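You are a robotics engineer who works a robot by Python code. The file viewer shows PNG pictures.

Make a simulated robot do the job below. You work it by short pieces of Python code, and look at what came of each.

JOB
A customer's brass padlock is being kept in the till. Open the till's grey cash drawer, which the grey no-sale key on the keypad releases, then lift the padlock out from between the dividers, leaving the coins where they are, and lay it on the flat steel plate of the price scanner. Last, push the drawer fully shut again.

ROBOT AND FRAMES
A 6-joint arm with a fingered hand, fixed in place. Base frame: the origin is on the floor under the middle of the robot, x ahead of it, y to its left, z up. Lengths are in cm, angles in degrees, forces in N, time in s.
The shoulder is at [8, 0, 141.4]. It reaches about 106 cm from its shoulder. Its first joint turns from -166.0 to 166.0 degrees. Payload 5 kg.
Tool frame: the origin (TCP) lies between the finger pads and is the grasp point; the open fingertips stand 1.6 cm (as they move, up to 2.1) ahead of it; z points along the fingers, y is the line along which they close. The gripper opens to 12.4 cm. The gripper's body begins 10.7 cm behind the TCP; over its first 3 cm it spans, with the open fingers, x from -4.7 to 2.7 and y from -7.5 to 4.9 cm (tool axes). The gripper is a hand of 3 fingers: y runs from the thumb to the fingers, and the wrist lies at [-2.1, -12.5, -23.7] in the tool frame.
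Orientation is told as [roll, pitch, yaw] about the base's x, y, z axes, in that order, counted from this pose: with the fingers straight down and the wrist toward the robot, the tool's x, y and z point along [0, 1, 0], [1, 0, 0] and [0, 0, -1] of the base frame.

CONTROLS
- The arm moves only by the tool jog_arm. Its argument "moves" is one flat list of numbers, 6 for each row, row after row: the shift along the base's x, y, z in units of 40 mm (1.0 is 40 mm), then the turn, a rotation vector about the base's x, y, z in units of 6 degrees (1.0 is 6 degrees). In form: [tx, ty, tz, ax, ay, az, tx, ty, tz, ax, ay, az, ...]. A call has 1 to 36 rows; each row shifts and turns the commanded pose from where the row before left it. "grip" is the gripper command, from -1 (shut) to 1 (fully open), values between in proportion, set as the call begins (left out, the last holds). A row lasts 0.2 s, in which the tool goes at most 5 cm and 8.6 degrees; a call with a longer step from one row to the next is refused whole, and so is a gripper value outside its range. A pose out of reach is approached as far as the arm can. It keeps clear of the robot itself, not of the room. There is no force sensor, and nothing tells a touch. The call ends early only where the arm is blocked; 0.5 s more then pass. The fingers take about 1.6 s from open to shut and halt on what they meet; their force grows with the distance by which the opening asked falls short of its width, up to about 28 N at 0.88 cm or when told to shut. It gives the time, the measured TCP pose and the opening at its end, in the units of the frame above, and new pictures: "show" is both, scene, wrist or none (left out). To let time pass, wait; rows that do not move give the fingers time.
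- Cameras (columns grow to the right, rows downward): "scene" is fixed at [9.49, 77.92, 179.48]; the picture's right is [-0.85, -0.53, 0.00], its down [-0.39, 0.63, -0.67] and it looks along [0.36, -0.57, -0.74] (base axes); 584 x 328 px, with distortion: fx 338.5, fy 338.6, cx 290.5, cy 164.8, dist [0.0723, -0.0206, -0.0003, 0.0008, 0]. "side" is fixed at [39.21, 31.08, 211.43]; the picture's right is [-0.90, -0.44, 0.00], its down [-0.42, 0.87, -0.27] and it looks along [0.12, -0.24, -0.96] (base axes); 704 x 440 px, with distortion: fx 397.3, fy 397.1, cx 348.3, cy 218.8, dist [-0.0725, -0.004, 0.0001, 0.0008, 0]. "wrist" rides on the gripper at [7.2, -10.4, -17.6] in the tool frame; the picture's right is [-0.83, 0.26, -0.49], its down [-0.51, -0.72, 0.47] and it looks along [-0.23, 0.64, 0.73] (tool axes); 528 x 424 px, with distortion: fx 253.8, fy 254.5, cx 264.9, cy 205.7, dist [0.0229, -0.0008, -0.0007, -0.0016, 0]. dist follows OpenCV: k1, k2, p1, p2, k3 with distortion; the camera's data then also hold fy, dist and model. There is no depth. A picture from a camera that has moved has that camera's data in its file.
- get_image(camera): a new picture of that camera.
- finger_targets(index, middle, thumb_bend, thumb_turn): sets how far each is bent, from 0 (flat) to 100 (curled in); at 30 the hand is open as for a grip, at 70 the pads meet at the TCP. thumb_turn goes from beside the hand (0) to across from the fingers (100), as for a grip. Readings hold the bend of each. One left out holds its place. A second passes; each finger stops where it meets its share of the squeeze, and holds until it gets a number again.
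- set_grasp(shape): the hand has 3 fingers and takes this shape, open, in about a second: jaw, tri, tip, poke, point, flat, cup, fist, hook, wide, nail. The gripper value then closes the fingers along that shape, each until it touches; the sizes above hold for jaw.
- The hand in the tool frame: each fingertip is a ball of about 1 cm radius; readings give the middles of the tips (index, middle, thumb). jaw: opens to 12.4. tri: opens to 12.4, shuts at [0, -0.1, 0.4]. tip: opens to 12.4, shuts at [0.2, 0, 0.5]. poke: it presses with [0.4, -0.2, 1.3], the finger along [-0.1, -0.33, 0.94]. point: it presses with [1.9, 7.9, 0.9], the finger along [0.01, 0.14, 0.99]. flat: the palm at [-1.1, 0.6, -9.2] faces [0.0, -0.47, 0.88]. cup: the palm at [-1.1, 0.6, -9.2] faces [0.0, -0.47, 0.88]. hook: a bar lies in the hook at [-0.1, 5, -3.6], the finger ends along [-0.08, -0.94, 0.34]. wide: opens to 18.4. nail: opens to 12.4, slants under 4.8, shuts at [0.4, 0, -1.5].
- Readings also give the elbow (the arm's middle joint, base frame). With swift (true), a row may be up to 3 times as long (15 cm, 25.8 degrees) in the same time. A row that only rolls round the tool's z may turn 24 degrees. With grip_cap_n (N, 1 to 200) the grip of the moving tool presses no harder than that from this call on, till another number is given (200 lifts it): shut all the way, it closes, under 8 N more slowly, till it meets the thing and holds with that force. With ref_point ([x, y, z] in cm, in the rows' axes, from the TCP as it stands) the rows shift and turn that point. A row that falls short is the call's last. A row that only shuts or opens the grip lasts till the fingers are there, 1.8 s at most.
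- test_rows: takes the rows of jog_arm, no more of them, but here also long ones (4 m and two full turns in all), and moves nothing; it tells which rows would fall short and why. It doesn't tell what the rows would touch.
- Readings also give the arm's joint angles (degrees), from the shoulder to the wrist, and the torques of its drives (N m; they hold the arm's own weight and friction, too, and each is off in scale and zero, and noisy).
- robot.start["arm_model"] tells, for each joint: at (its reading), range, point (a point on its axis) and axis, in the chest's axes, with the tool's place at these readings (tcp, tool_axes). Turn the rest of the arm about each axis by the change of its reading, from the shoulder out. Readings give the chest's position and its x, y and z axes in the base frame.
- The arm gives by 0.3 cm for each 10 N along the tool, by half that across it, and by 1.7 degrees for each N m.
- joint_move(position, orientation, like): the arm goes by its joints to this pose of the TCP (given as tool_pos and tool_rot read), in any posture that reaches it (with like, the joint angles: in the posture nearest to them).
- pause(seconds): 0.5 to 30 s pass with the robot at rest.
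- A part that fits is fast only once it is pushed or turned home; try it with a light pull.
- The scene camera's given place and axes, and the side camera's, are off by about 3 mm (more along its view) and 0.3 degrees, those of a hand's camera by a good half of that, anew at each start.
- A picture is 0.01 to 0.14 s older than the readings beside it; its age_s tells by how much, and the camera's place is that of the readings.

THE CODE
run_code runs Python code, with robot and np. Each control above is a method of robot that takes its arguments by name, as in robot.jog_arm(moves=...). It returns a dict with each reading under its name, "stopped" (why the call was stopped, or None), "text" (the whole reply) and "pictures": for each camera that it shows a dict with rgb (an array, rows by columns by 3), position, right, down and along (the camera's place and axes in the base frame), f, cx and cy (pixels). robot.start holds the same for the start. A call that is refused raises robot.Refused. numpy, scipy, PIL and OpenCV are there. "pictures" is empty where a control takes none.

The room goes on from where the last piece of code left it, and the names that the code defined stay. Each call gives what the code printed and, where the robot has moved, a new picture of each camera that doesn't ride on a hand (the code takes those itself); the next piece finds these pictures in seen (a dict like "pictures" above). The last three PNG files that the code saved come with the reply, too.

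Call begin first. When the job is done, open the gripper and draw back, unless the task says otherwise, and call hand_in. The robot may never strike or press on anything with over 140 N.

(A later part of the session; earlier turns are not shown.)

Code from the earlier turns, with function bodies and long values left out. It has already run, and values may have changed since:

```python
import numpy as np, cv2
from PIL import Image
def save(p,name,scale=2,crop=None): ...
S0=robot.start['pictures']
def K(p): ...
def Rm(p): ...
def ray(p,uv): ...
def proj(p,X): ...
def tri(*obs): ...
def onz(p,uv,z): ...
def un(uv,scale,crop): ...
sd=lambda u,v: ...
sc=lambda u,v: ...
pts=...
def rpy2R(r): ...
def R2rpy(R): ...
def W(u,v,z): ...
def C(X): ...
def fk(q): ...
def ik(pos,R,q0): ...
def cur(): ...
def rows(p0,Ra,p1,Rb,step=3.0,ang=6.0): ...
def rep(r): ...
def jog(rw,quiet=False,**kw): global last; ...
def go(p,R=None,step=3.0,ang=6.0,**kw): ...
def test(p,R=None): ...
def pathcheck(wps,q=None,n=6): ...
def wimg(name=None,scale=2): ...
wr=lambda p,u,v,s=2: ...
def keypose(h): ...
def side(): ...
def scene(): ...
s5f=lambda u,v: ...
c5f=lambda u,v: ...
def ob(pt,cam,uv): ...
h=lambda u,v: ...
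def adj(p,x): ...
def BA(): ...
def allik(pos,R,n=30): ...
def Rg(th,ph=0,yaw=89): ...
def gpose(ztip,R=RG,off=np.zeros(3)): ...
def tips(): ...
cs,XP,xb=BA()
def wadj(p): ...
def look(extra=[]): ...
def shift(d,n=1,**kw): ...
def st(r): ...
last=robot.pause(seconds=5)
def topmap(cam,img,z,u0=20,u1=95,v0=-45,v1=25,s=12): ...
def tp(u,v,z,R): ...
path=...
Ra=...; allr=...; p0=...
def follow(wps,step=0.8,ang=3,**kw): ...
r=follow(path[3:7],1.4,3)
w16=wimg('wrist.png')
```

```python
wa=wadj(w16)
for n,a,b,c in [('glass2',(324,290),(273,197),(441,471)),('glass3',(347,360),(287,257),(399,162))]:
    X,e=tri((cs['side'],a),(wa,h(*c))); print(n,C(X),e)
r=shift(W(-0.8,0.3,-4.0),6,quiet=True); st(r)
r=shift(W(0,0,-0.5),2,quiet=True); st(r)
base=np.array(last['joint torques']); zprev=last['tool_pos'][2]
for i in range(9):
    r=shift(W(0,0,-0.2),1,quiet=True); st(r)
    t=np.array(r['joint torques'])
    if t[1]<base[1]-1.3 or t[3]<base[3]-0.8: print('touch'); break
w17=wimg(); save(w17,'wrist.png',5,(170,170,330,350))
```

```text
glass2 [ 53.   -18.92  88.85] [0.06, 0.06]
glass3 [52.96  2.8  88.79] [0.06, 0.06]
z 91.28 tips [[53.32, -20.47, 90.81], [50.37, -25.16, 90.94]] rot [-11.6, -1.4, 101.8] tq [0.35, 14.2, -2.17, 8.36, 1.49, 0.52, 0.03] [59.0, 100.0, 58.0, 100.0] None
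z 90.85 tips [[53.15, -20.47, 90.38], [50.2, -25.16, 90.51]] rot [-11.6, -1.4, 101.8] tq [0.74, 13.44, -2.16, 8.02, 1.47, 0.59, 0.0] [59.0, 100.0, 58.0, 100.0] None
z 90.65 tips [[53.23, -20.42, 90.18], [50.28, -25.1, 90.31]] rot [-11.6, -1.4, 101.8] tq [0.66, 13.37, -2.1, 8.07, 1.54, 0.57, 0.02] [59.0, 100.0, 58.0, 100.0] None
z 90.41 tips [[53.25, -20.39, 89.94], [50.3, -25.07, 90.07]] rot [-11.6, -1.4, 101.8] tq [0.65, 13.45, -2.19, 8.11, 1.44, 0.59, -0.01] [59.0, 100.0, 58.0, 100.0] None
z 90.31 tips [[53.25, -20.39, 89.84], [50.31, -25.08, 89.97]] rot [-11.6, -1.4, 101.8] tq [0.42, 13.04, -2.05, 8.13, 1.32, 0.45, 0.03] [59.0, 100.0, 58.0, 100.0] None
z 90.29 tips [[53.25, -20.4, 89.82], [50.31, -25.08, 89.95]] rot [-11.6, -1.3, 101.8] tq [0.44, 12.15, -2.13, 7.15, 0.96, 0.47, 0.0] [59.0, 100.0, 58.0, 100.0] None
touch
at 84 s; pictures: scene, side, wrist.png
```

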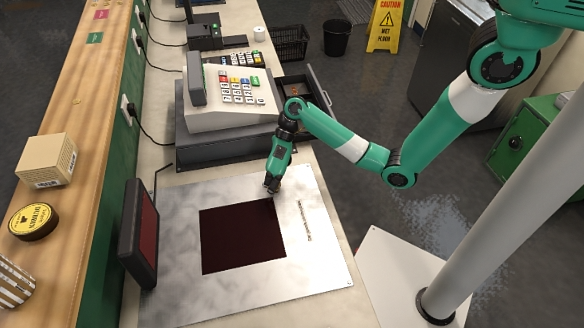

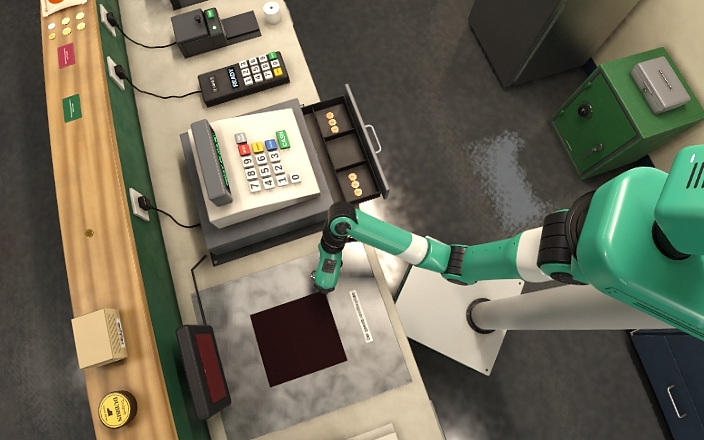

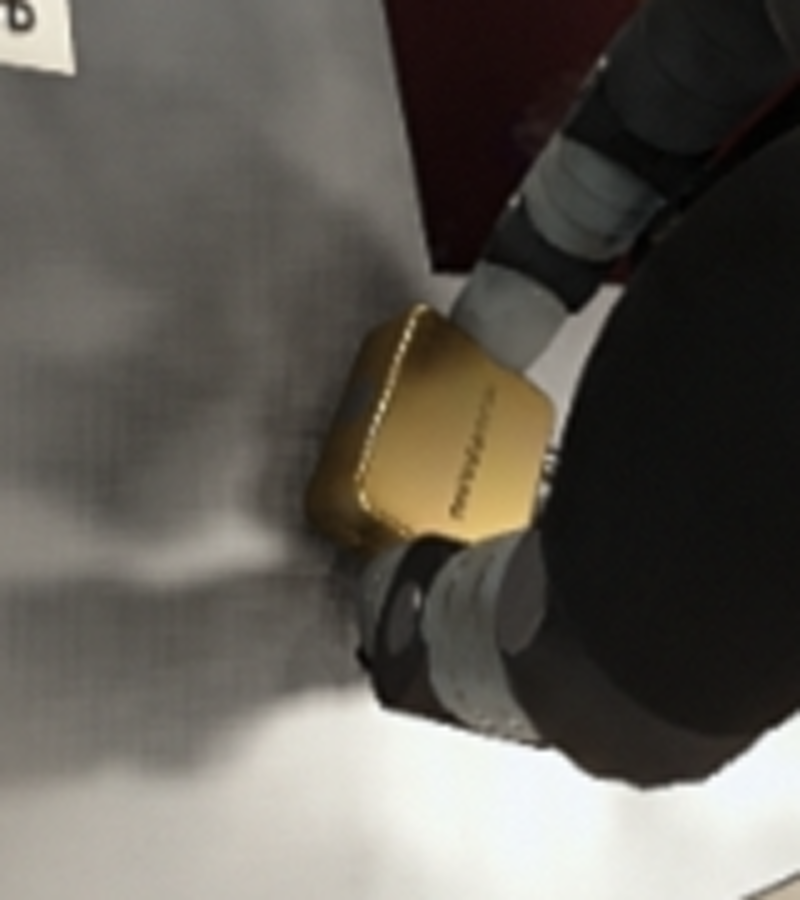

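```python
r=shift(W(0,0,0.15),1,quiet=True); st(r)
r=jog([[0]*6]*4,grip=-0.05); print(r['fingertips'])
r=shift(W(0,0,5),5); 
p,R=cur()
r=go(W(48,-30,102),Rg(13,0,85),step=1.5,ang=4)
w18=wimg('wrist.png')
```

```text
z 90.29 tips [[53.24, -20.38, 89.82], [50.29, -25.07, 89.95]] rot [-11.6, -1.3, 101.8] tq [1.28, 12.35, -2.22, 7.31, 1.38, 0.57, -0.05] [59.0, 100.0, 58.0, 100.0] None
t 86.4 pos [52.61, 20.7, 90.3] uvz [ 51.84 -22.56  90.3 ] rot [-11.6, -1.3, 101.8] gap 5.96 stop None 
   q [-9.4, 9.1, 0.0, 107.1, 39.9, -102.6, -82.3] tq [0.42, 12.57, -2.06, 7.28, 1.32, 0.43, 0.03] elbow [18.16, 1.64, 101.12]
[[-0.08, 3.89, 0.49], [-1.25, -0.48, -5.71], [0.0, -4.13, 0.27]]
t 87.8 pos [52.6, 20.62, 95.2] uvz [ 51.77 -22.61  95.2 ] rot [-11.6, -1.4, 101.8] gap 5.91 stop None 
   q [-9.4, 11.8, 0.0, 111.8, 41.3, -108.2, -77.3] tq [1.09, 13.59, -2.07, 7.54, 1.35, 0.48, 0.07] elbow [20.44, 2.02, 101.43]
t 89.8 pos [55.06, 12.77, 102.09] uvz [ 47.96 -29.9  102.09] rot [-13.1, -0.1, 85.1] gap 5.9 stop None 
   q [-0.7, 14.3, 0.0, 121.1, 39.3, -112.6, -65.8] tq [0.31, 13.26, -2.01, 6.69, 0.96, 0.73, 0.02] elbow [21.92, 0.1, 101.82]
at 90 s; pictures: scene, side, wrist.png
```

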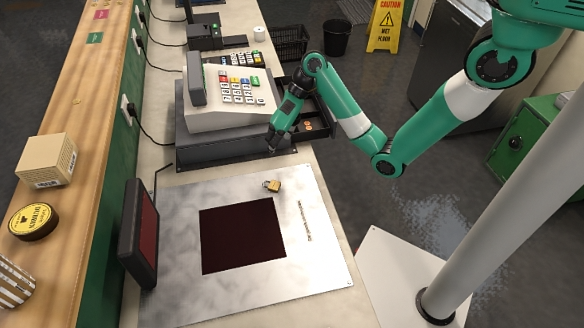

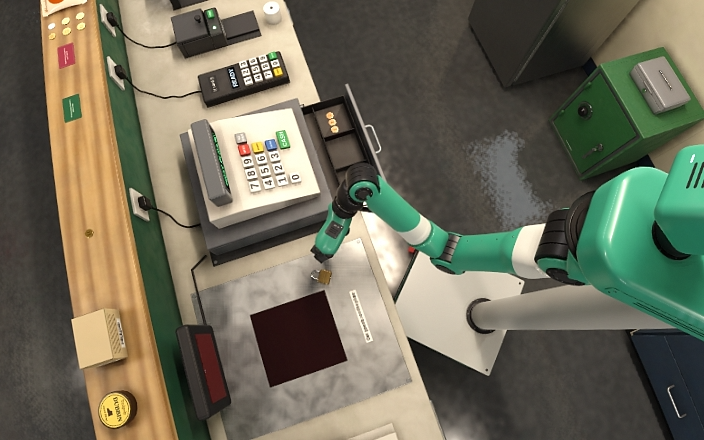

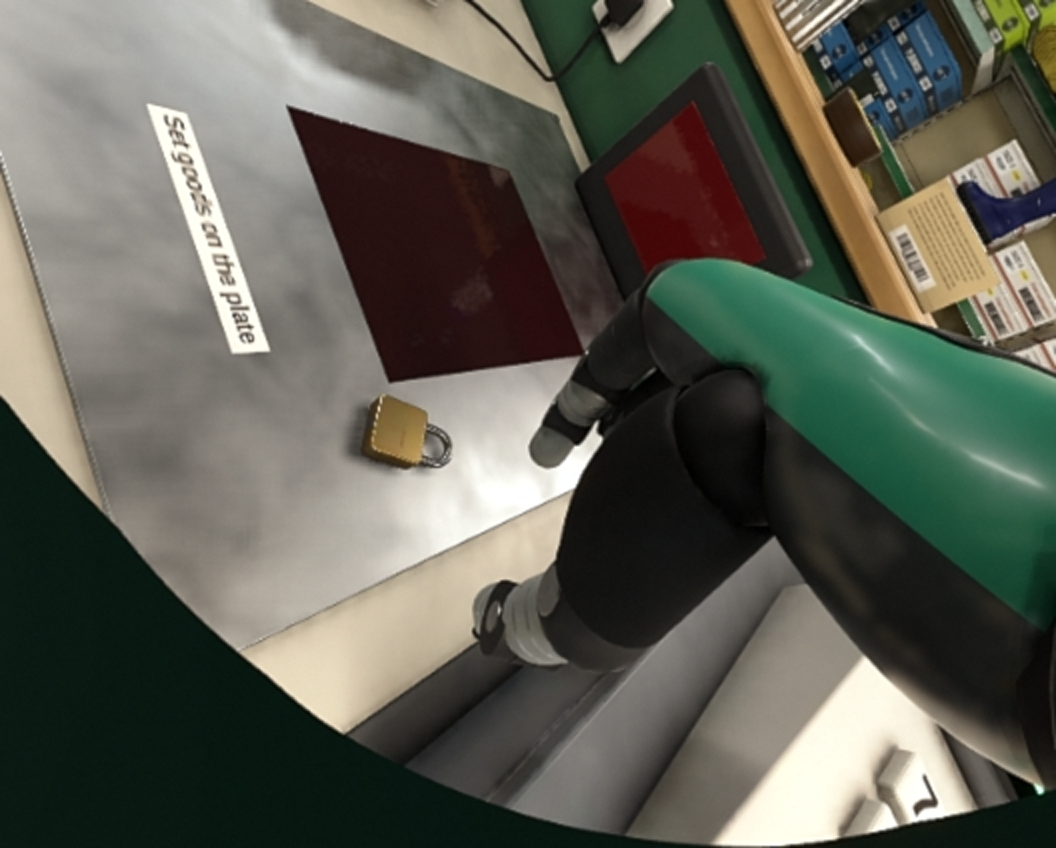

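```python
for n,o in {'front top R outer':[(cs['side'],s5f(476,28)[1]),(cs['w5'],h(517,617)),(cs['w7'],h(680,680))],
            'front top L outer':[(cs['side'],s5f(766,765)[1]),(cs['scene'],c5f(781,598)[1])],
            'closed top L outer':[(cs['side'],pts['drawer top FL'][0][1]),(cs['scene'],pts['drawer top FL'][1][1])],
            'closed top R outer':[(cs['side'],pts['drawer top FR'][0][1]),(cs['w1'],h(494,689))],
            'handle base L':[(cs['w7'],h(293,613)),(cs['w8'],h(222,431))],
            'handle base R':[(cs['w7'],h(453,648)),(cs['w8'],h(286,716))],
            'handle bend R':[(cs['w7'],h(441,697)),(cs['w8'],h(176,757)),(cs['w6'],h(428,730))]}.items():
    X,e=tri(*o); print(n,C(X),e)
RP=rpy2R([0,-55,40])
pp=[(W(44,-40,106),Rg(22,0,70)),(W(32,-56,109),rpy2R([-10,-20,45])),(W(17,-70,107),rpy2R([0,-40,35])),(W(17,-71,94.5),RP),(W(40,-71,94.5),RP)]
pathcheck(pp,n=3)
```

```text
front top R outer [ 24.63 -79.77  97.78] [0.09, 0.06, 0.04]
front top L outer [ 24.69 -40.5   97.79] [0.01, 0.01]
closed top L outer [ 40.81 -40.29  97.97] [0.0, 0.0]
closed top R outer [ 40.88 -77.93 100.55] [0.17, 0.17]
handle base L [ 24.4  -55.1   93.37] [0.06, 0.06]
handle base R [ 24.36 -65.    93.4 ] [0.08, 0.08]
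handle bend R [ 21.55 -64.65  93.42] [0.1, 0.07, 0.06]
 q [   3.   15.    0.  123.   38. -112.  -66.] err 0.0 elbow [ 15. -16. 102.] wrist [ 34. -37. 127.]
 q [   6.   15.    0.  125.   36. -111.  -66.] err 0.0 elbow [ 15. -17. 102.] wrist [ 32. -38. 128.]
 q [   9.   16.    0.  126.   34. -109.  -65.] err 0.0 elbow [ 14. -18. 103.] wrist [ 30. -39. 129.]
--
 q [  20.   17.    0.  123.   43. -107.  -62.] err 0.0 elbow [ 12. -20. 103.] wrist [ 24. -44. 128.]
 q [  29.   19.    0.  118.   50. -104.  -59.] err 0.0 elbow [ 10. -22. 104.] wrist [ 18. -49. 128.]
 q [  37.   22.    0.  111.   55. -101.  -56.] err 0.0 elbow [  8. -25. 104.] wrist [ 12. -54. 127.]
--
 q [ 45.  25.   0. 101.  64. -98. -61.] err 0.0 elbow [  5. -27. 105.] wrist [  5. -59. 124.]
 q [ 52.  29.   0.  89.  72. -97. -67.] err 0.0 elbow [  3. -29. 107.] wrist [ -1. -63. 121.]
 q [ 57.  35.   0.  72.  78. -96. -73.] err 0.0 elbow [ -0. -32. 110.] wrist [ -8. -68. 117.]
--
 q [ 58.  36.   0.  61.  83. -95. -83.] err 0.0 elbow [ -0. -33. 110.] wrist [ -9. -69. 111.]
 q [ 58.  40.   0.  45.  86. -96. -96.] err 0.0 elbow [ -1. -34. 112.] wrist [ -9. -70. 104.]
 q [  58.   52.    0.   12.   88.  -97. -117.] err 0.81 elbow [ -2. -40. 119.] wrist [-10. -70.  98.]
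--
 q [  52.   50.    0.   14.   91.  -92. -116.] err 0.0 elbow [  2. -40. 118.] wrist [ -2. -71.  98.]
 q [  45.   45.    0.   23.   94.  -86. -112.] err 0.0 elbow [  6. -38. 115.] wrist [  6. -71.  98.]
 q [  38.   50.    0.   14.   97.  -80. -117.] err 0.0 elbow [ 10. -40. 118.] wrist [ 13. -71.  98.]
--
at 90 s; pictures: none, as the robot has not moved
```

```python
RP=rpy2R([0,-50,40])
pp=[(W(44,-40,106),Rg(22,0,70)),(W(32,-54,109),rpy2R([-10,-20,45])),(W(17,-55,107),rpy2R([0,-38,35])),(W(18,-48.5,101),RP),(W(19,-48.5,94.3),RP),(W(40,-48.5,94.3),RP)]
pathcheck(pp,n=3)
p0,Ra=cur(); allr=[]
for p1,Rb in pp: allr+=rows(p0,Ra,p1,Rb,4.8,8.4); p0,Ra=p1,Rb
print(len(allr)); print(robot.test_rows(moves=[float(x) for row in allr for x in row])['text'])
```

```text
q [   3.   15.    0.  123.   38. -112.  -66.] err 0.0 elbow [ 15. -16. 102.] wrist [ 34. -37. 127.]
 q [   6.   15.    0.  125.   36. -111.  -66.] err 0.0 elbow [ 15. -17. 102.] wrist [ 32. -38. 128.]
 q [   9.   16.    0.  126.   34. -109.  -65.] err 0.0 elbow [ 14. -18. 103.] wrist [ 30. -39. 129.]
--
 q [  20.   16.    0.  124.   43. -107.  -62.] err 0.0 elbow [ 12. -20. 103.] wrist [ 24. -44. 128.]
 q [  29.   18.    0.  120.   50. -104.  -58.] err 0.0 elbow [ 10. -22. 103.] wrist [ 18. -48. 128.]
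 q [  37.   20.    0.  115.   55. -101.  -55.] err 0.0 elbow [  8. -23. 104.] wrist [ 12. -52. 127.]
--
 q [  45.   18.    0.  113.   64. -101.  -57.] err 0.0 elbow [  6. -22. 103.] wrist [  5. -52. 124.]
 q [  53.   16.    0.  110.   72. -101.  -59.] err 0.0 elbow [  3. -21. 103.] wrist [ -1. -53. 121.]
 q [  60.   16.    0.  105.   80. -102.  -61.] err 0.0 elbow [  2. -20. 103.] wrist [ -7. -53. 118.]
--
 q [  61.   12.    0.  104.   84. -102.  -65.] err 0.0 elbow [  2. -18. 102.] wrist [ -8. -51. 114.]
 q [  62.    9.    0.  102.   87. -102.  -70.] err 0.0 elbow [  2. -16. 101.] wrist [ -8. -50. 111.]
 q [  63.    6.    0.  100.   91. -103.  -75.] err 0.0 elbow [  3. -14. 101.] wrist [ -8. -48. 107.]
--
 q [  63.    6.    0.   97.   90. -103.  -78.] err 0.0 elbow [  3. -13. 100.] wrist [ -8. -48. 104.]
 q [  62.    5.    0.   94.   89. -103.  -82.] err 0.0 elbow [  3. -13. 100.] wrist [ -8. -48. 102.]
 q [  62.    5.    0.   91.   88. -102.  -85.] err 0.0 elbow [  3. -13. 100.] wrist [ -7. -48. 100.]
--
 q [ 53.   3.   0.  93.  87. -93. -84.] err 0.0 elbow [  5. -12. 100.] wrist [ -0. -48. 100.]
 q [ 44.   2.   0.  94.  86. -84. -84.] err 0.0 elbow [  6. -11. 100.] wrist [  7. -48. 100.]
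 q [ 34.   3.   0.  92.  85. -75. -83.] err 0.0 elbow [  7. -12. 100.] wrist [ 14. -48. 100.]
--
20
every row is in reach
fingertips at the last pose, as now bent (base frame): [[64.9, -4.2, 96.9], [60.0, -10.0, 97.5], [60.9, -7.5, 91.0]]
at 90 s; pictures: scene, side
```

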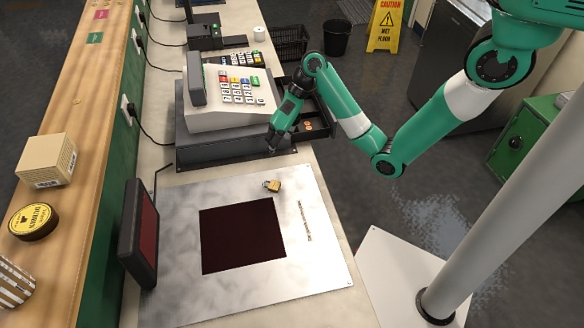

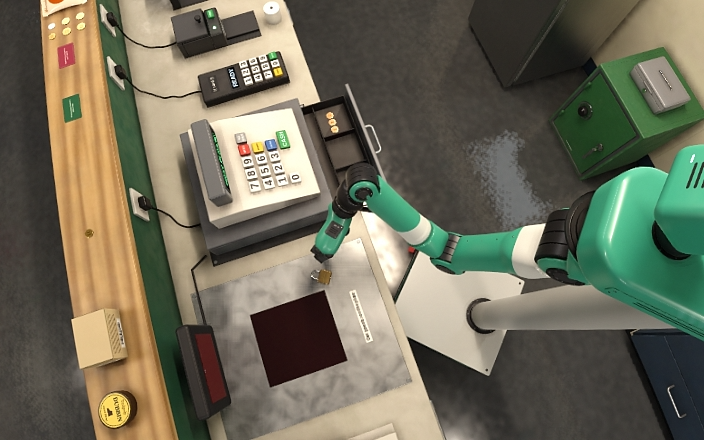

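```python
RP=rpy2R([0,-45,36])
pp=[(W(44,-41,106),Rg(22,0,68)),(W(33,-58,109),rpy2R([-10,-20,42])),(W(18,-70,107),rpy2R([0,-38,33])),(W(19,-70.5,100),RP),(W(20,-70.5,94.5),RP),(W(40,-70.5,94.5),RP)]
pathcheck(pp,n=3)
p0,Ra=cur(); allr=[]
for p1,Rb in pp: allr+=rows(p0,Ra,p1,Rb,4.8,8.4); p0,Ra=p1,Rb
print(len(allr)); print(robot.test_rows(moves=[float(x) for row in allr for x in row])['text'])
```

```text
q [   3.   15.    0.  123.   37. -112.  -65.] err 0.0 elbow [ 15. -16. 102.] wrist [ 34. -37. 127.]
 q [   6.   15.    0.  124.   35. -110.  -65.] err 0.0 elbow [ 15. -17. 102.] wrist [ 32. -38. 128.]
 q [   9.   16.    0.  125.   33. -108.  -65.] err 0.0 elbow [ 15. -18. 103.] wrist [ 30. -40. 129.]
--
 q [  20.   18.    0.  121.   41. -105.  -62.] err 0.0 elbow [ 13. -21. 103.] wrist [ 24. -45. 128.]
 q [  29.   20.    0.  116.   48. -102.  -58.] err 0.0 elbow [ 11. -23. 104.] wrist [ 19. -50. 128.]
 q [ 36.  24.   0. 109.  53. -98. -55.] err 0.0 elbow [  9. -26. 105.] wrist [ 13. -55. 127.]
--
 q [ 44.  25.   0. 101.  61. -96. -59.] err 0.0 elbow [  6. -27. 106.] wrist [  6. -59. 124.]
 q [ 51.  29.   0.  90.  69. -95. -65.] err 0.0 elbow [  3. -29. 107.] wrist [ -0. -63. 121.]
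 q [ 56.  34.   0.  76.  76. -94. -71.] err 0.0 elbow [  1. -32. 109.] wrist [ -6. -67. 118.]
--
 q [ 56.  34.   0.  71.  78. -93. -76.] err 0.0 elbow [  1. -32. 109.] wrist [ -6. -68. 115.]
 q [ 56.  34.   0.  65.  80. -93. -81.] err 0.0 elbow [  0. -32. 109.] wrist [ -7. -68. 111.]
 q [ 56.  35.   0.  58.  82. -92. -87.] err 0.0 elbow [  0. -32. 110.] wrist [ -7. -69. 108.]
--
 q [ 56.  35.   0.  55.  82. -92. -90.] err 0.0 elbow [  1. -32. 110.] wrist [ -6. -69. 106.]
 q [ 55.  36.   0.  52.  82. -91. -93.] err 0.0 elbow [  1. -33. 110.] wrist [ -6. -69. 104.]
 q [ 55.  36.   0.  48.  82. -90. -96.] err 0.0 elbow [  1. -33. 110.] wrist [ -6. -69. 102.]
--
 q [ 49.  34.   0.  51.  82. -85. -94.] err 0.0 elbow [  4. -32. 109.] wrist [  1. -69. 102.]
 q [ 43.  34.   0.  51.  83. -79. -93.] err 0.0 elbow [  6. -32. 109.] wrist [  8. -69. 102.]
 q [ 37.  35.   0.  49.  83. -73. -93.] err 0.0 elbow [  9. -33. 110.] wrist [ 14. -69. 102.]
--
22
every row is in reach
fingertips at the last pose, as now bent (base frame): [[80.8, -19.7, 96.8], [75.5, -25.2, 98.1], [76.2, -23.1, 91.4]]
at 90 s; pictures: scene, side
```

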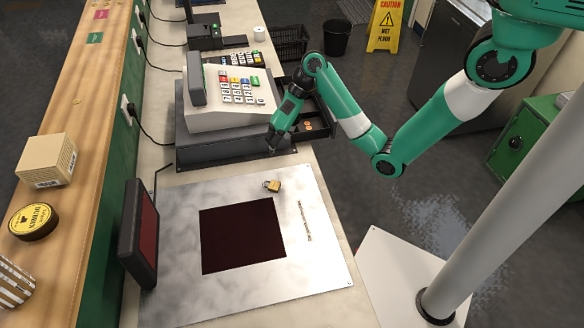

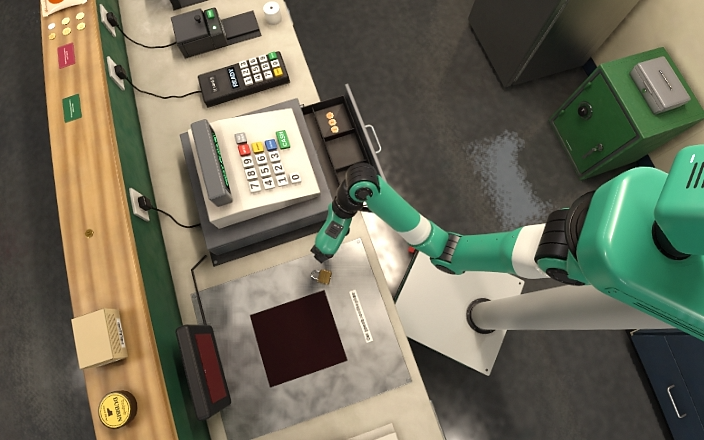

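```python
r=follow(pp[:3],2.5,5)
s19=side(); 
last=robot.set_grasp(shape='jaw')
r=jog([[0]*6]*6,grip=-1,grip_cap_n=200); print(r['fingertips'],r['bend'])
r=follow(pp[3:5],1.5,4); print(C(tips()))
w19=wimg('wrist.png')
s=scene(); save(s,'scene.png',7,(260,30,400,160))
```

```text
t 94.6 pos [62.07, -36.89, 106.83] uvz [ 17.8  -69.98 106.83] rot [0.0, -38.0, 33.2] gap 5.9 stop None 
   q [56.2, 34.2, 0.0, 75.3, 75.7, -94.4, -71.0] tq [1.03, 21.89, -2.29, 7.97, 2.02, 0.55, 0.06] elbow [22.76, -22.13, 109.26]
t 102.1 pos [62.06, -36.85, 106.8] uvz [ 17.83 -69.94 106.8 ] rot [-0.2, -37.8, 33.1] gap 3.05 stop None 
   q [56.2, 34.1, 0.0, 75.6, 75.5, -94.4, -70.9] tq [0.65, 22.38, -2.02, 7.71, 2.1, 0.62, 0.06] elbow [22.61, -21.99, 109.21]
[[0.8, 6.89, 0.38], [-1.46, 0.6, 0.46], [0.04, -1.19, 0.38]] [31.0, 71.0, 70.0, 100.0]
t 104.5 pos [64.15, -35.69, 95.06] uvz [ 20.12 -70.6   95.06] rot [0.4, -46.2, 36.0] gap 1.32 stop None 
   q [55.1, 36.9, 0.0, 46.7, 83.2, -90.6, -96.2] tq [-0.16, 17.72, -2.25, 4.41, -0.99, 0.2, -0.35] elbow [24.24, -23.01, 110.49]
[[ 23.89 -70.4   98.2 ]
 [ 20.6  -72.32  95.11]
 [ 19.97 -70.59  94.53]]
at 105 s; pictures: scene, side, wrist.png, scene.png
```

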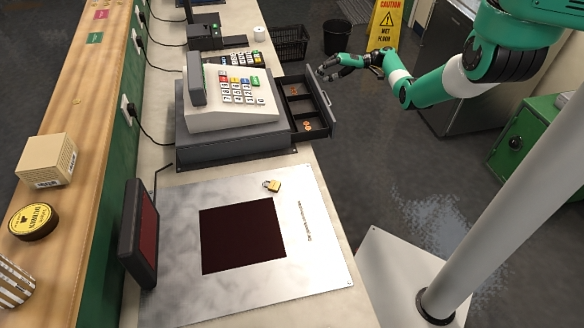

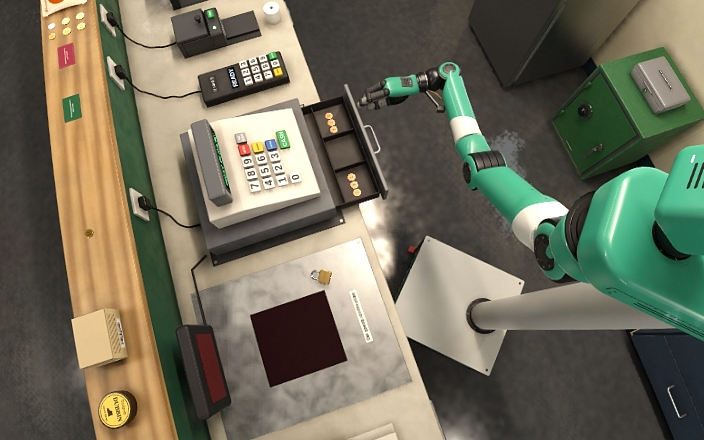

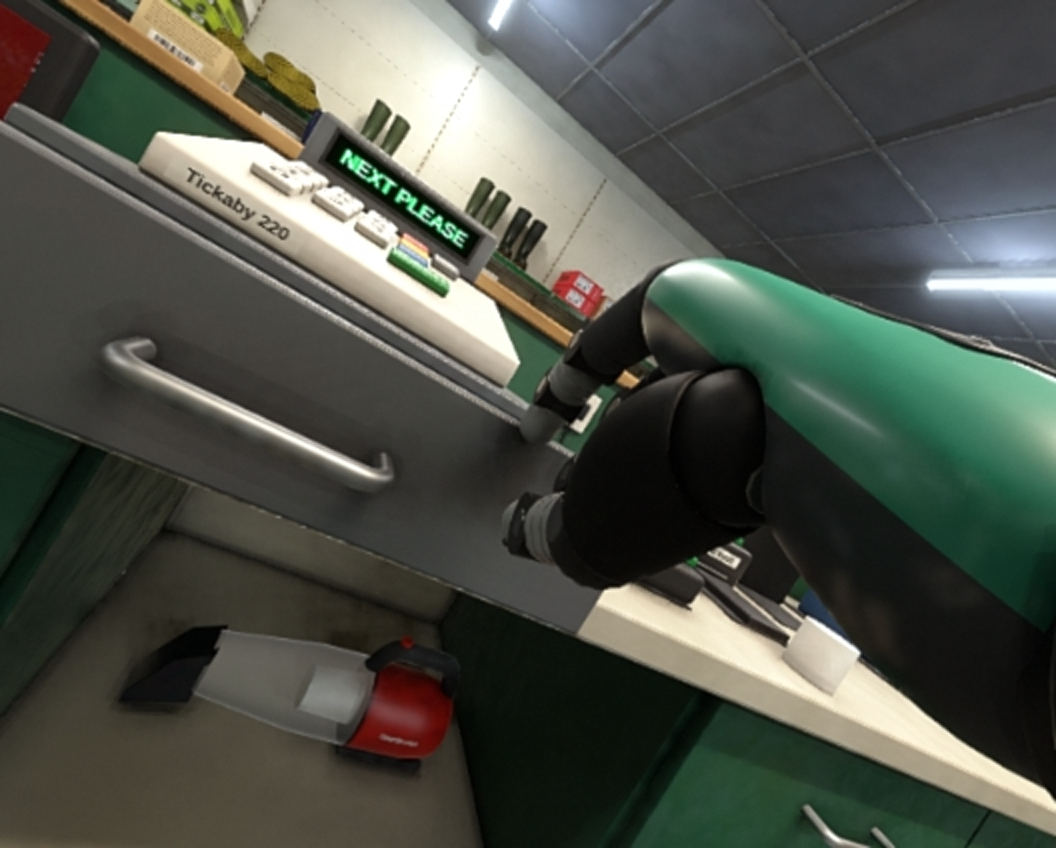

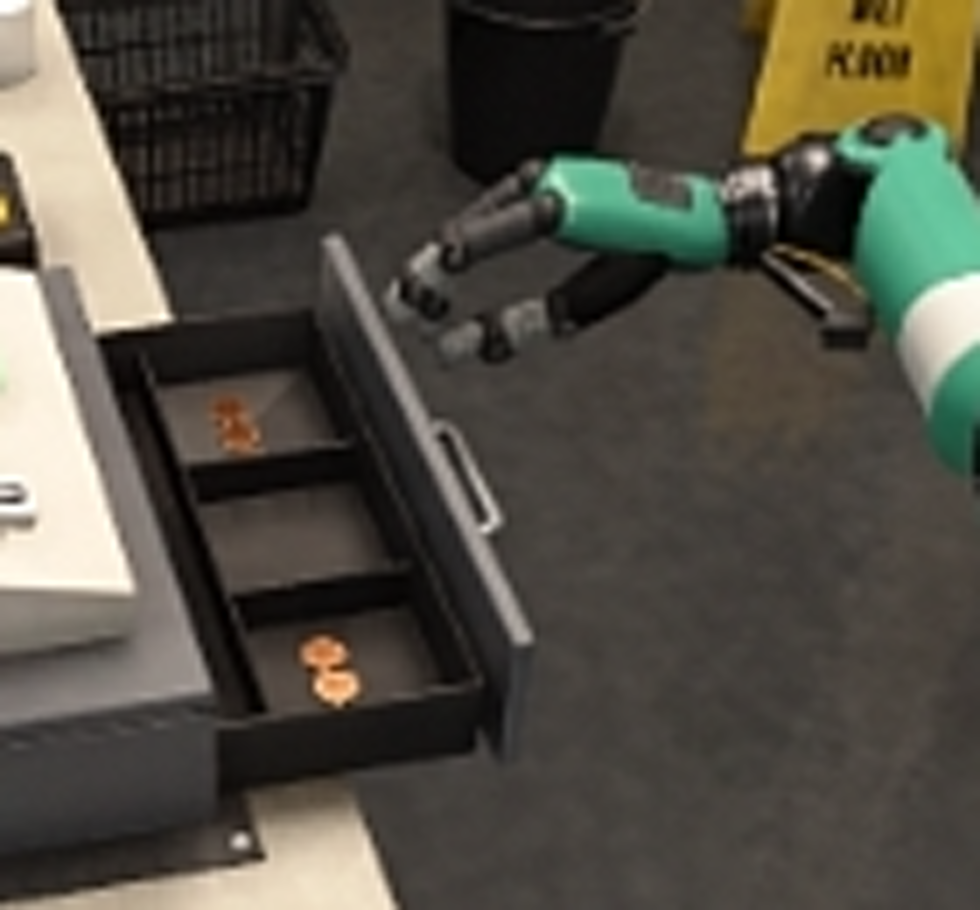

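```python
print(last['bend'],last['fingertips'])
r=shift(W(-4,0,1.5),4); print(r['bend'],r['fingertips'])
r=jog([[0]*6]*5); print(r['bend'],r['fingertips'],C(tips()))
w20=wimg('wrist.png')
```

```text
[45.0, 71.0, 72.0, 100.0] [[0.78, 4.82, 0.49], [-1.63, 0.55, 0.49], [-0.02, -0.49, 0.26]]
t 108.8 pos [61.43, -38.53, 95.98] uvz [ 16.19 -70.68  95.98] rot [0.5, -45.3, 35.9] gap 0.39 stop None 
   q [58.5, 38.0, 0.0, 46.9, 81.9, -93.9, -95.4] tq [0.36, 23.83, -2.13, 7.51, 2.13, -0.28, 0.12] elbow [23.11, -24.39, 111.24]
[59.0, 71.0, 71.0, 100.0] [[0.8, 2.69, 0.5], [-1.63, 0.64, 0.46], [-0.02, -0.73, 0.27]]
t 110.3 pos [61.43, -38.53, 95.98] uvz [ 16.19 -70.68  95.98] rot [0.5, -45.3, 35.9] gap 0.0 stop None 
   q [58.5, 38.0, 0.0, 46.9, 81.9, -93.9, -95.4] tq [0.66, 23.44, -2.29, 7.66, 2.18, -0.3, 0.11] elbow [23.11, -24.39, 111.24]
[70.0, 71.0, 70.0, 100.0] [[0.78, 0.8, 0.57], [-1.59, 0.46, 0.47], [-0.02, -0.65, 0.3]] [[ 17.27 -70.06  96.15]
 [ 16.6  -72.35  95.97]
 [ 15.95 -70.66  95.31]]
at 110 s; pictures: scene, side, wrist.png
```

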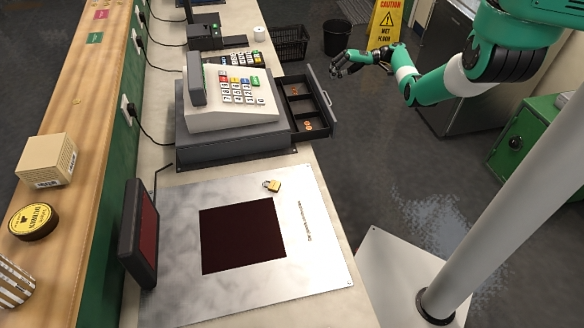

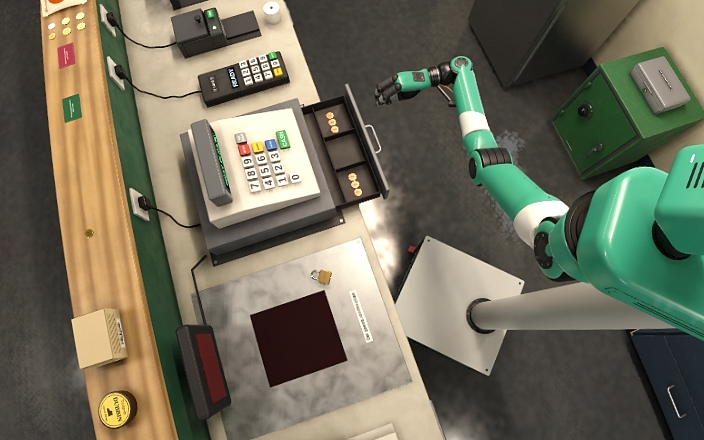

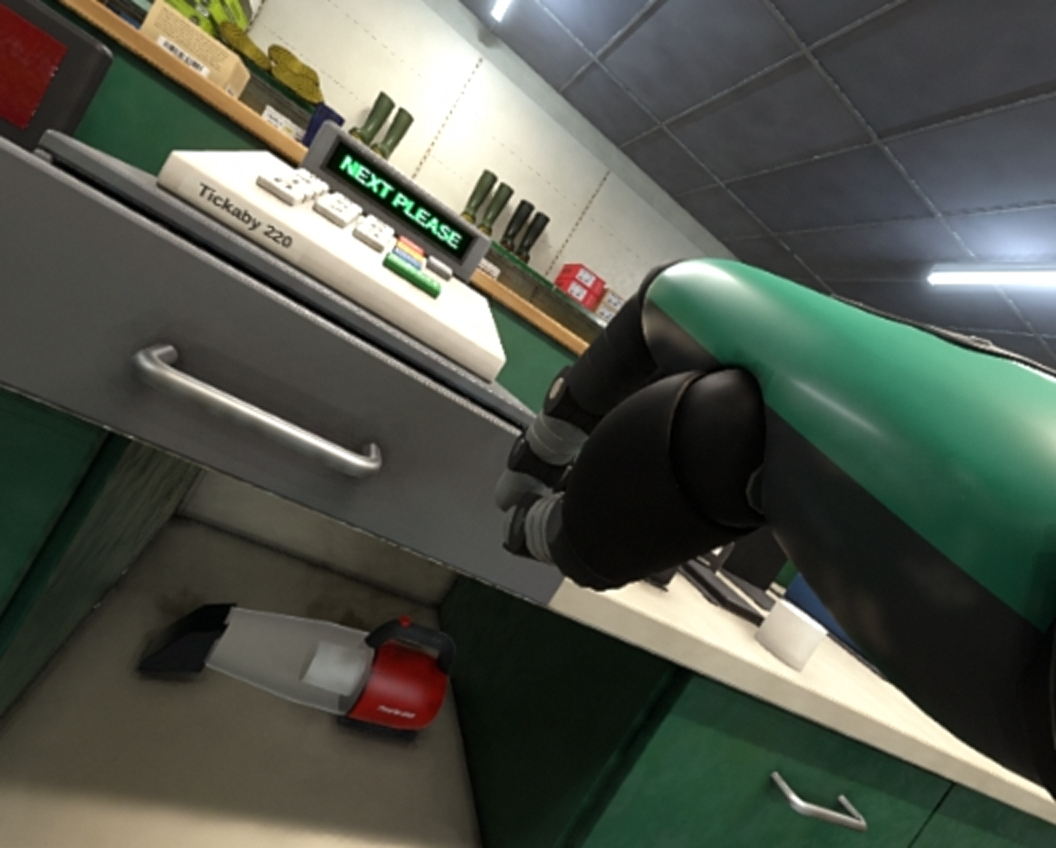

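```python
RP=rpy2R([0,-47,43])
r=go(W(20,-70.5,93.8),RP,step=1.5,ang=3); print(C(tips()))
r=shift(W(2.4,0,0),4); 
r=shift(W(8,0,0),12); print(C(tips()),r['bend'])
w21=wimg('wrist.png')
```

```text
t 111.8 pos [63.91, -35.74, 93.99] uvz [ 19.92 -70.46  93.99] rot [-0.5, -46.9, 43.4] gap 0.0 stop None 
   q [55.0, 47.3, 0.0, 25.0, 81.7, -95.6, -109.0] tq [0.51, 24.73, -2.14, 6.66, 2.0, -0.72, 0.08] elbow [27.05, -27.11, 116.54]
[[ 20.9  -69.76  94.31]
 [ 20.4  -71.99  93.95]
 [ 19.89 -70.51  93.77]]
t 113.2 pos [65.65, -33.89, 93.82] uvz [ 22.46 -70.39  93.82] rot [-0.5, -46.7, 43.2] gap 0.0 stop None 
   q [52.8, 45.1, 0.0, 29.4, 82.4, -93.8, -106.5] tq [0.9, 24.5, -2.03, 7.13, 2.23, -0.7, 0.14] elbow [27.6, -25.67, 115.07]
t 116.1 pos [71.29, -28.41, 93.91] uvz [ 30.32 -70.5   93.91] rot [-0.5, -46.8, 43.1] gap 0.0 stop None 
   q [46.0, 43.0, 0.0, 33.0, 84.2, -87.4, -104.0] tq [0.32, 24.52, -2.27, 7.55, 2.27, -0.6, 0.04] elbow [29.66, -22.55, 113.93]
[[ 31.38 -69.82  94.2 ]
 [ 30.66 -71.98  93.95]
 [ 30.29 -70.55  93.69]] [70.0, 72.0, 70.0, 100.0]
at 116 s; pictures: scene, side, wrist.png
```

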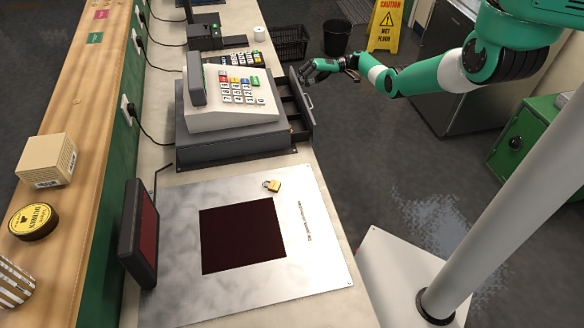

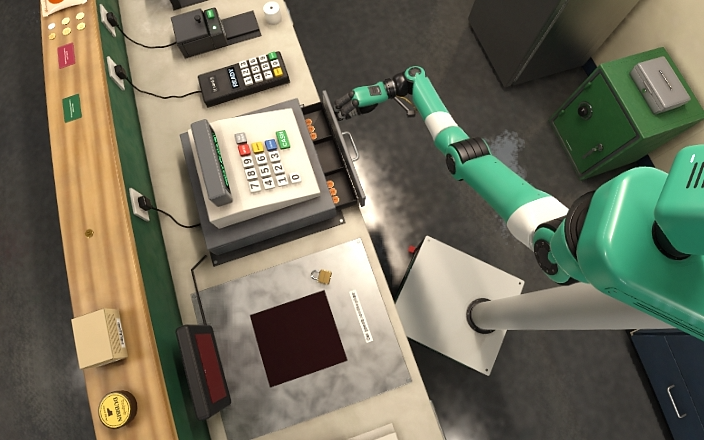

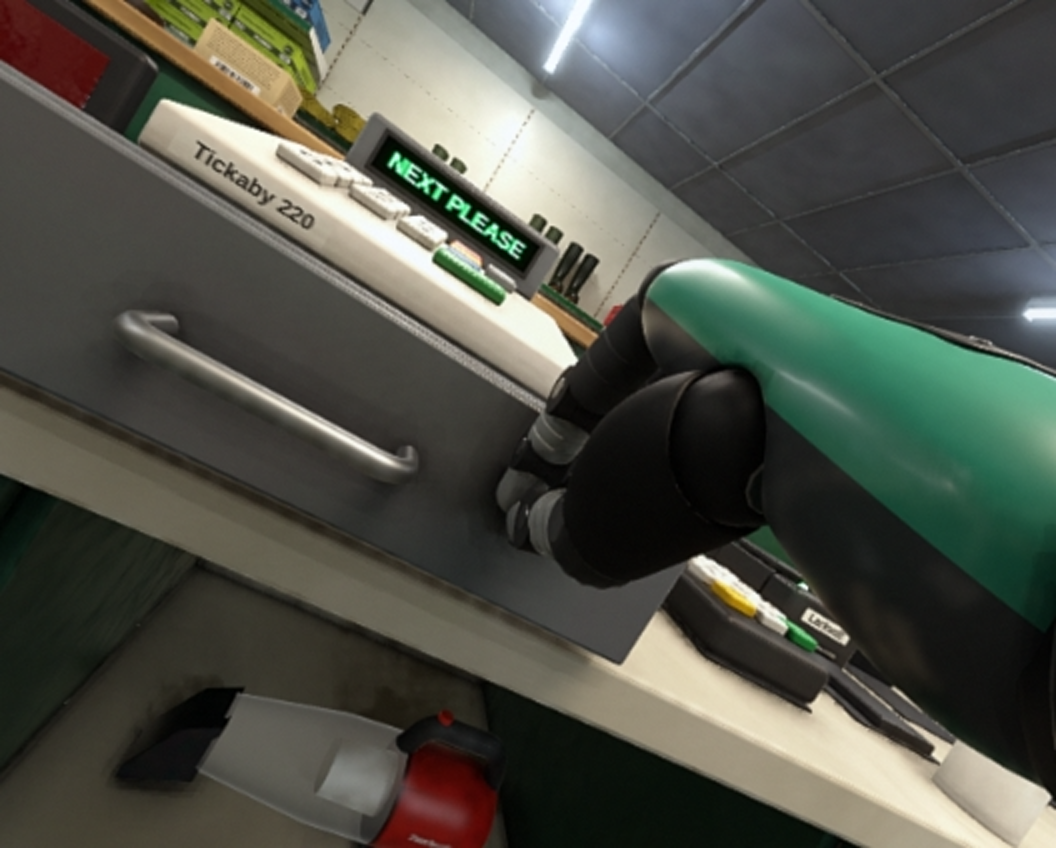

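```python
def st2(r): print('uvz',C(r['tool_pos']),'idx',C(tips())[0],'rot',r['tool_rot'],'tq',r['joint torques'],r['bend'],r['stopped'])
r=shift(W(6.8,0,0),12,quiet=True); st2(r)
base=np.array(r['joint torques'])
for i in range(9):
    r=shift(W(0.3,0,0),1,quiet=True); st2(r)
    t=np.array(r['joint torques'])
    if abs(t[0]-base[0])>5: print('stop'); break
s=side(); c=scene()
a=cv2.resize(np.hstack([S0['side']['rgb'][85:235,280:370],s['rgb'][85:235,280:370]]),None,fx=6,fy=6,interpolation=cv2.INTER_CUBIC); Image.fromarray(a).save('side.png')
```

```text
uvz [ 37.2  -70.36  93.83] idx [ 38.26 -69.68  94.12] rot [-0.5, -46.8, 43.1] tq [-0.09, 25.07, -2.25, 7.53, 2.26, -0.51, 0.05] [70.0, 72.0, 70.0, 100.0] None
uvz [ 37.43 -70.58  93.98] idx [ 38.48 -69.89  94.27] rot [-0.5, -46.8, 43.2] tq [-0.05, 25.6, -2.14, 7.29, 2.18, -0.47, 0.07] [70.0, 72.0, 70.0, 100.0] None
uvz [ 37.88 -70.56  93.92] idx [ 38.94 -69.88  94.21] rot [-0.5, -46.8, 43.1] tq [-0.49, 24.73, -2.25, 7.83, 2.23, -0.66, 0.13] [70.0, 72.0, 70.0, 100.0] None
uvz [ 38.13 -70.48  93.89] idx [ 39.19 -69.8   94.18] rot [-0.5, -46.8, 43.1] tq [0.08, 25.46, -2.21, 7.41, 2.08, -0.63, 0.04] [70.0, 72.0, 70.0, 100.0] None
uvz [ 38.46 -70.34  94.08] idx [ 39.52 -69.66  94.37] rot [-0.5, -46.8, 43.1] tq [0.49, 24.79, -2.18, 7.56, 2.06, -0.68, 0.13] [70.0, 72.0, 70.0, 100.0] None
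uvz [ 38.74 -70.5   93.99] idx [ 39.79 -69.82  94.28] rot [-0.5, -46.8, 43.1] tq [-1.25, 25.14, -2.11, 7.72, 2.39, -0.78, 0.13] [70.0, 72.0, 70.0, 100.0] None
uvz [ 38.58 -70.48  93.88] idx [ 39.49 -69.69  94.2 ] rot [-0.6, -46.9, 43.2] tq [-5.23, 25.81, -2.15, 7.57, 2.85, -0.42, 0.04] [70.0, 72.0, 70.0, 100.0] None
stop
at 125 s; pictures: scene, side, side.png
```

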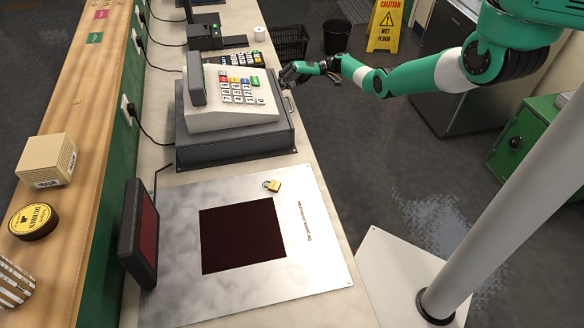

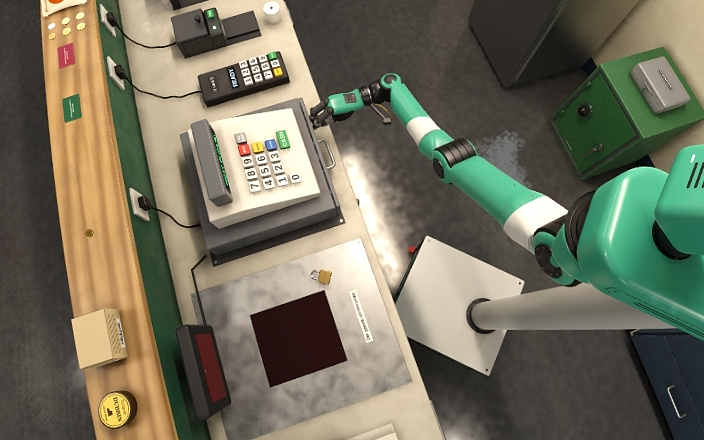

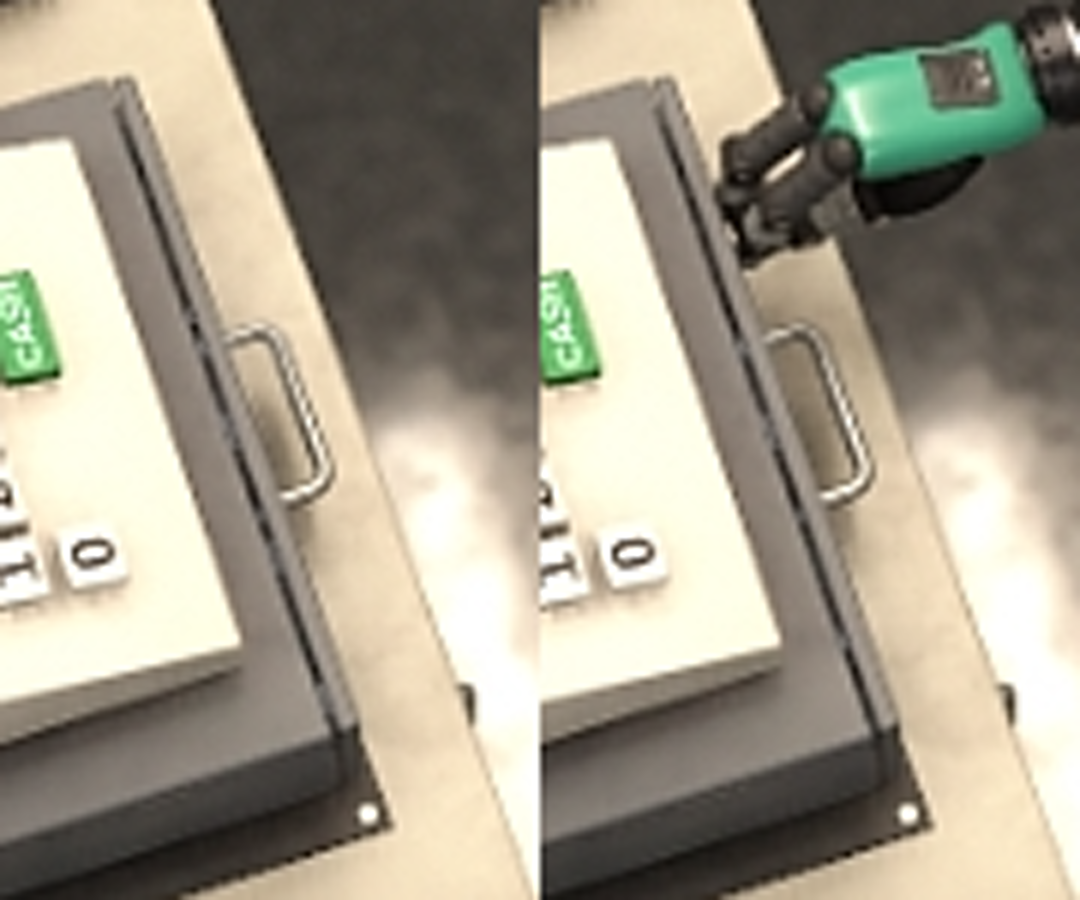

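```python
r=shift(W(-2,0,0),5)
r=go(W(22,-70.5,97),step=2)
r=go(W(14,-72,110),rpy2R([0,-25,20]),step=3,ang=6)
r=jog([[0]*6]*3,grip=1)
last=robot.pause(seconds=5); print(last['bend'],last['finger_gap'])
s=side(); c=scene()
a=cv2.resize(np.hstack([S0['side']['rgb'][85:305,275:375],s['rgb'][85:305,275:375]]),None,fx=5,fy=5,interpolation=cv2.INTER_CUBIC); Image.fromarray(a).save('side.png')
def g(im): return cv2.cvtColor(im,cv2.COLOR_RGB2GRAY).astype(np.float32)
for nm,(x0,y0,x1,y1) in {'handle':(318,135,340,173),'keys (ref)':(240,135,300,195)}.items():
    M=np.eye(2,3,dtype=np.float32)
    cc,M=cv2.findTransformECC(g(S0['side']['rgb'])[y0:y1,x0:x1],g(s['rgb'])[y0:y1,x0:x1],M,cv2.MOTION_TRANSLATION,(3,100,1e-5),None,1); print(nm,'shift px',M[:,2],cc)
print('padlock',C(tri((cs['side'],(324,276)),(cs['scene'],(274,185)))[0]))
w22=wimg('wrist.png')
```

```text
t 128.4 pos [75.83, -23.48, 93.8] uvz [ 37.02 -70.22  93.8 ] rot [-0.5, -46.8, 43.3] gap 0.0 stop None 
   q [40.3, 43.3, 0.0, 32.6, 85.6, -81.8, -103.8] tq [0.94, 25.31, -2.07, 7.3, 2.26, -0.73, 0.06] elbow [31.76, -20.17, 114.01]
t 130.5 pos [65.59, -34.32, 97.13] uvz [ 22.11 -70.65  97.13] rot [-0.6, -46.8, 43.3] gap 0.0 stop None 
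   q [53.2, 42.8, 0.0, 38.8, 83.0, -95.0, -99.4] tq [0.71, 24.36, -2.27, 7.52, 2.09, -0.57, 0.13] elbow [26.61, -25.12, 113.43]
t 132.2 pos [60.77, -41.08, 109.99] uvz [ 13.92 -72.02 109.99] rot [-0.1, -25.1, 19.9] gap 0.0 stop None 
   q [56.6, 35.4, 0.0, 87.0, 59.5, -94.2, -55.5] tq [0.26, 22.47, -2.11, 7.29, 1.8, 1.11, 0.03] elbow [23.26, -22.74, 109.81]
t 137.8 pos [60.79, -41.06, 109.97] uvz [ 13.95 -72.02 109.97] rot [-0.1, -25.2, 20.0] gap 11.57 stop None 
   q [56.6, 35.4, 0.0, 86.9, 59.6, -94.2, -55.6] tq [0.71, 22.57, -2.15, 7.44, 1.74, 1.02, 0.07] elbow [23.26, -22.74, 109.81]
[31.0, 30.0, 34.0, 97.0] 11.57
handle shift px [-0.02067721 -0.01017673] 0.9990860775686823
keys (ref) shift px [ 0.00180152 -0.00116049] 0.9996409592486285
padlock [ 51.55 -22.84  89.51]
at 144 s; pictures: scene, side, side.png, wrist.png
```

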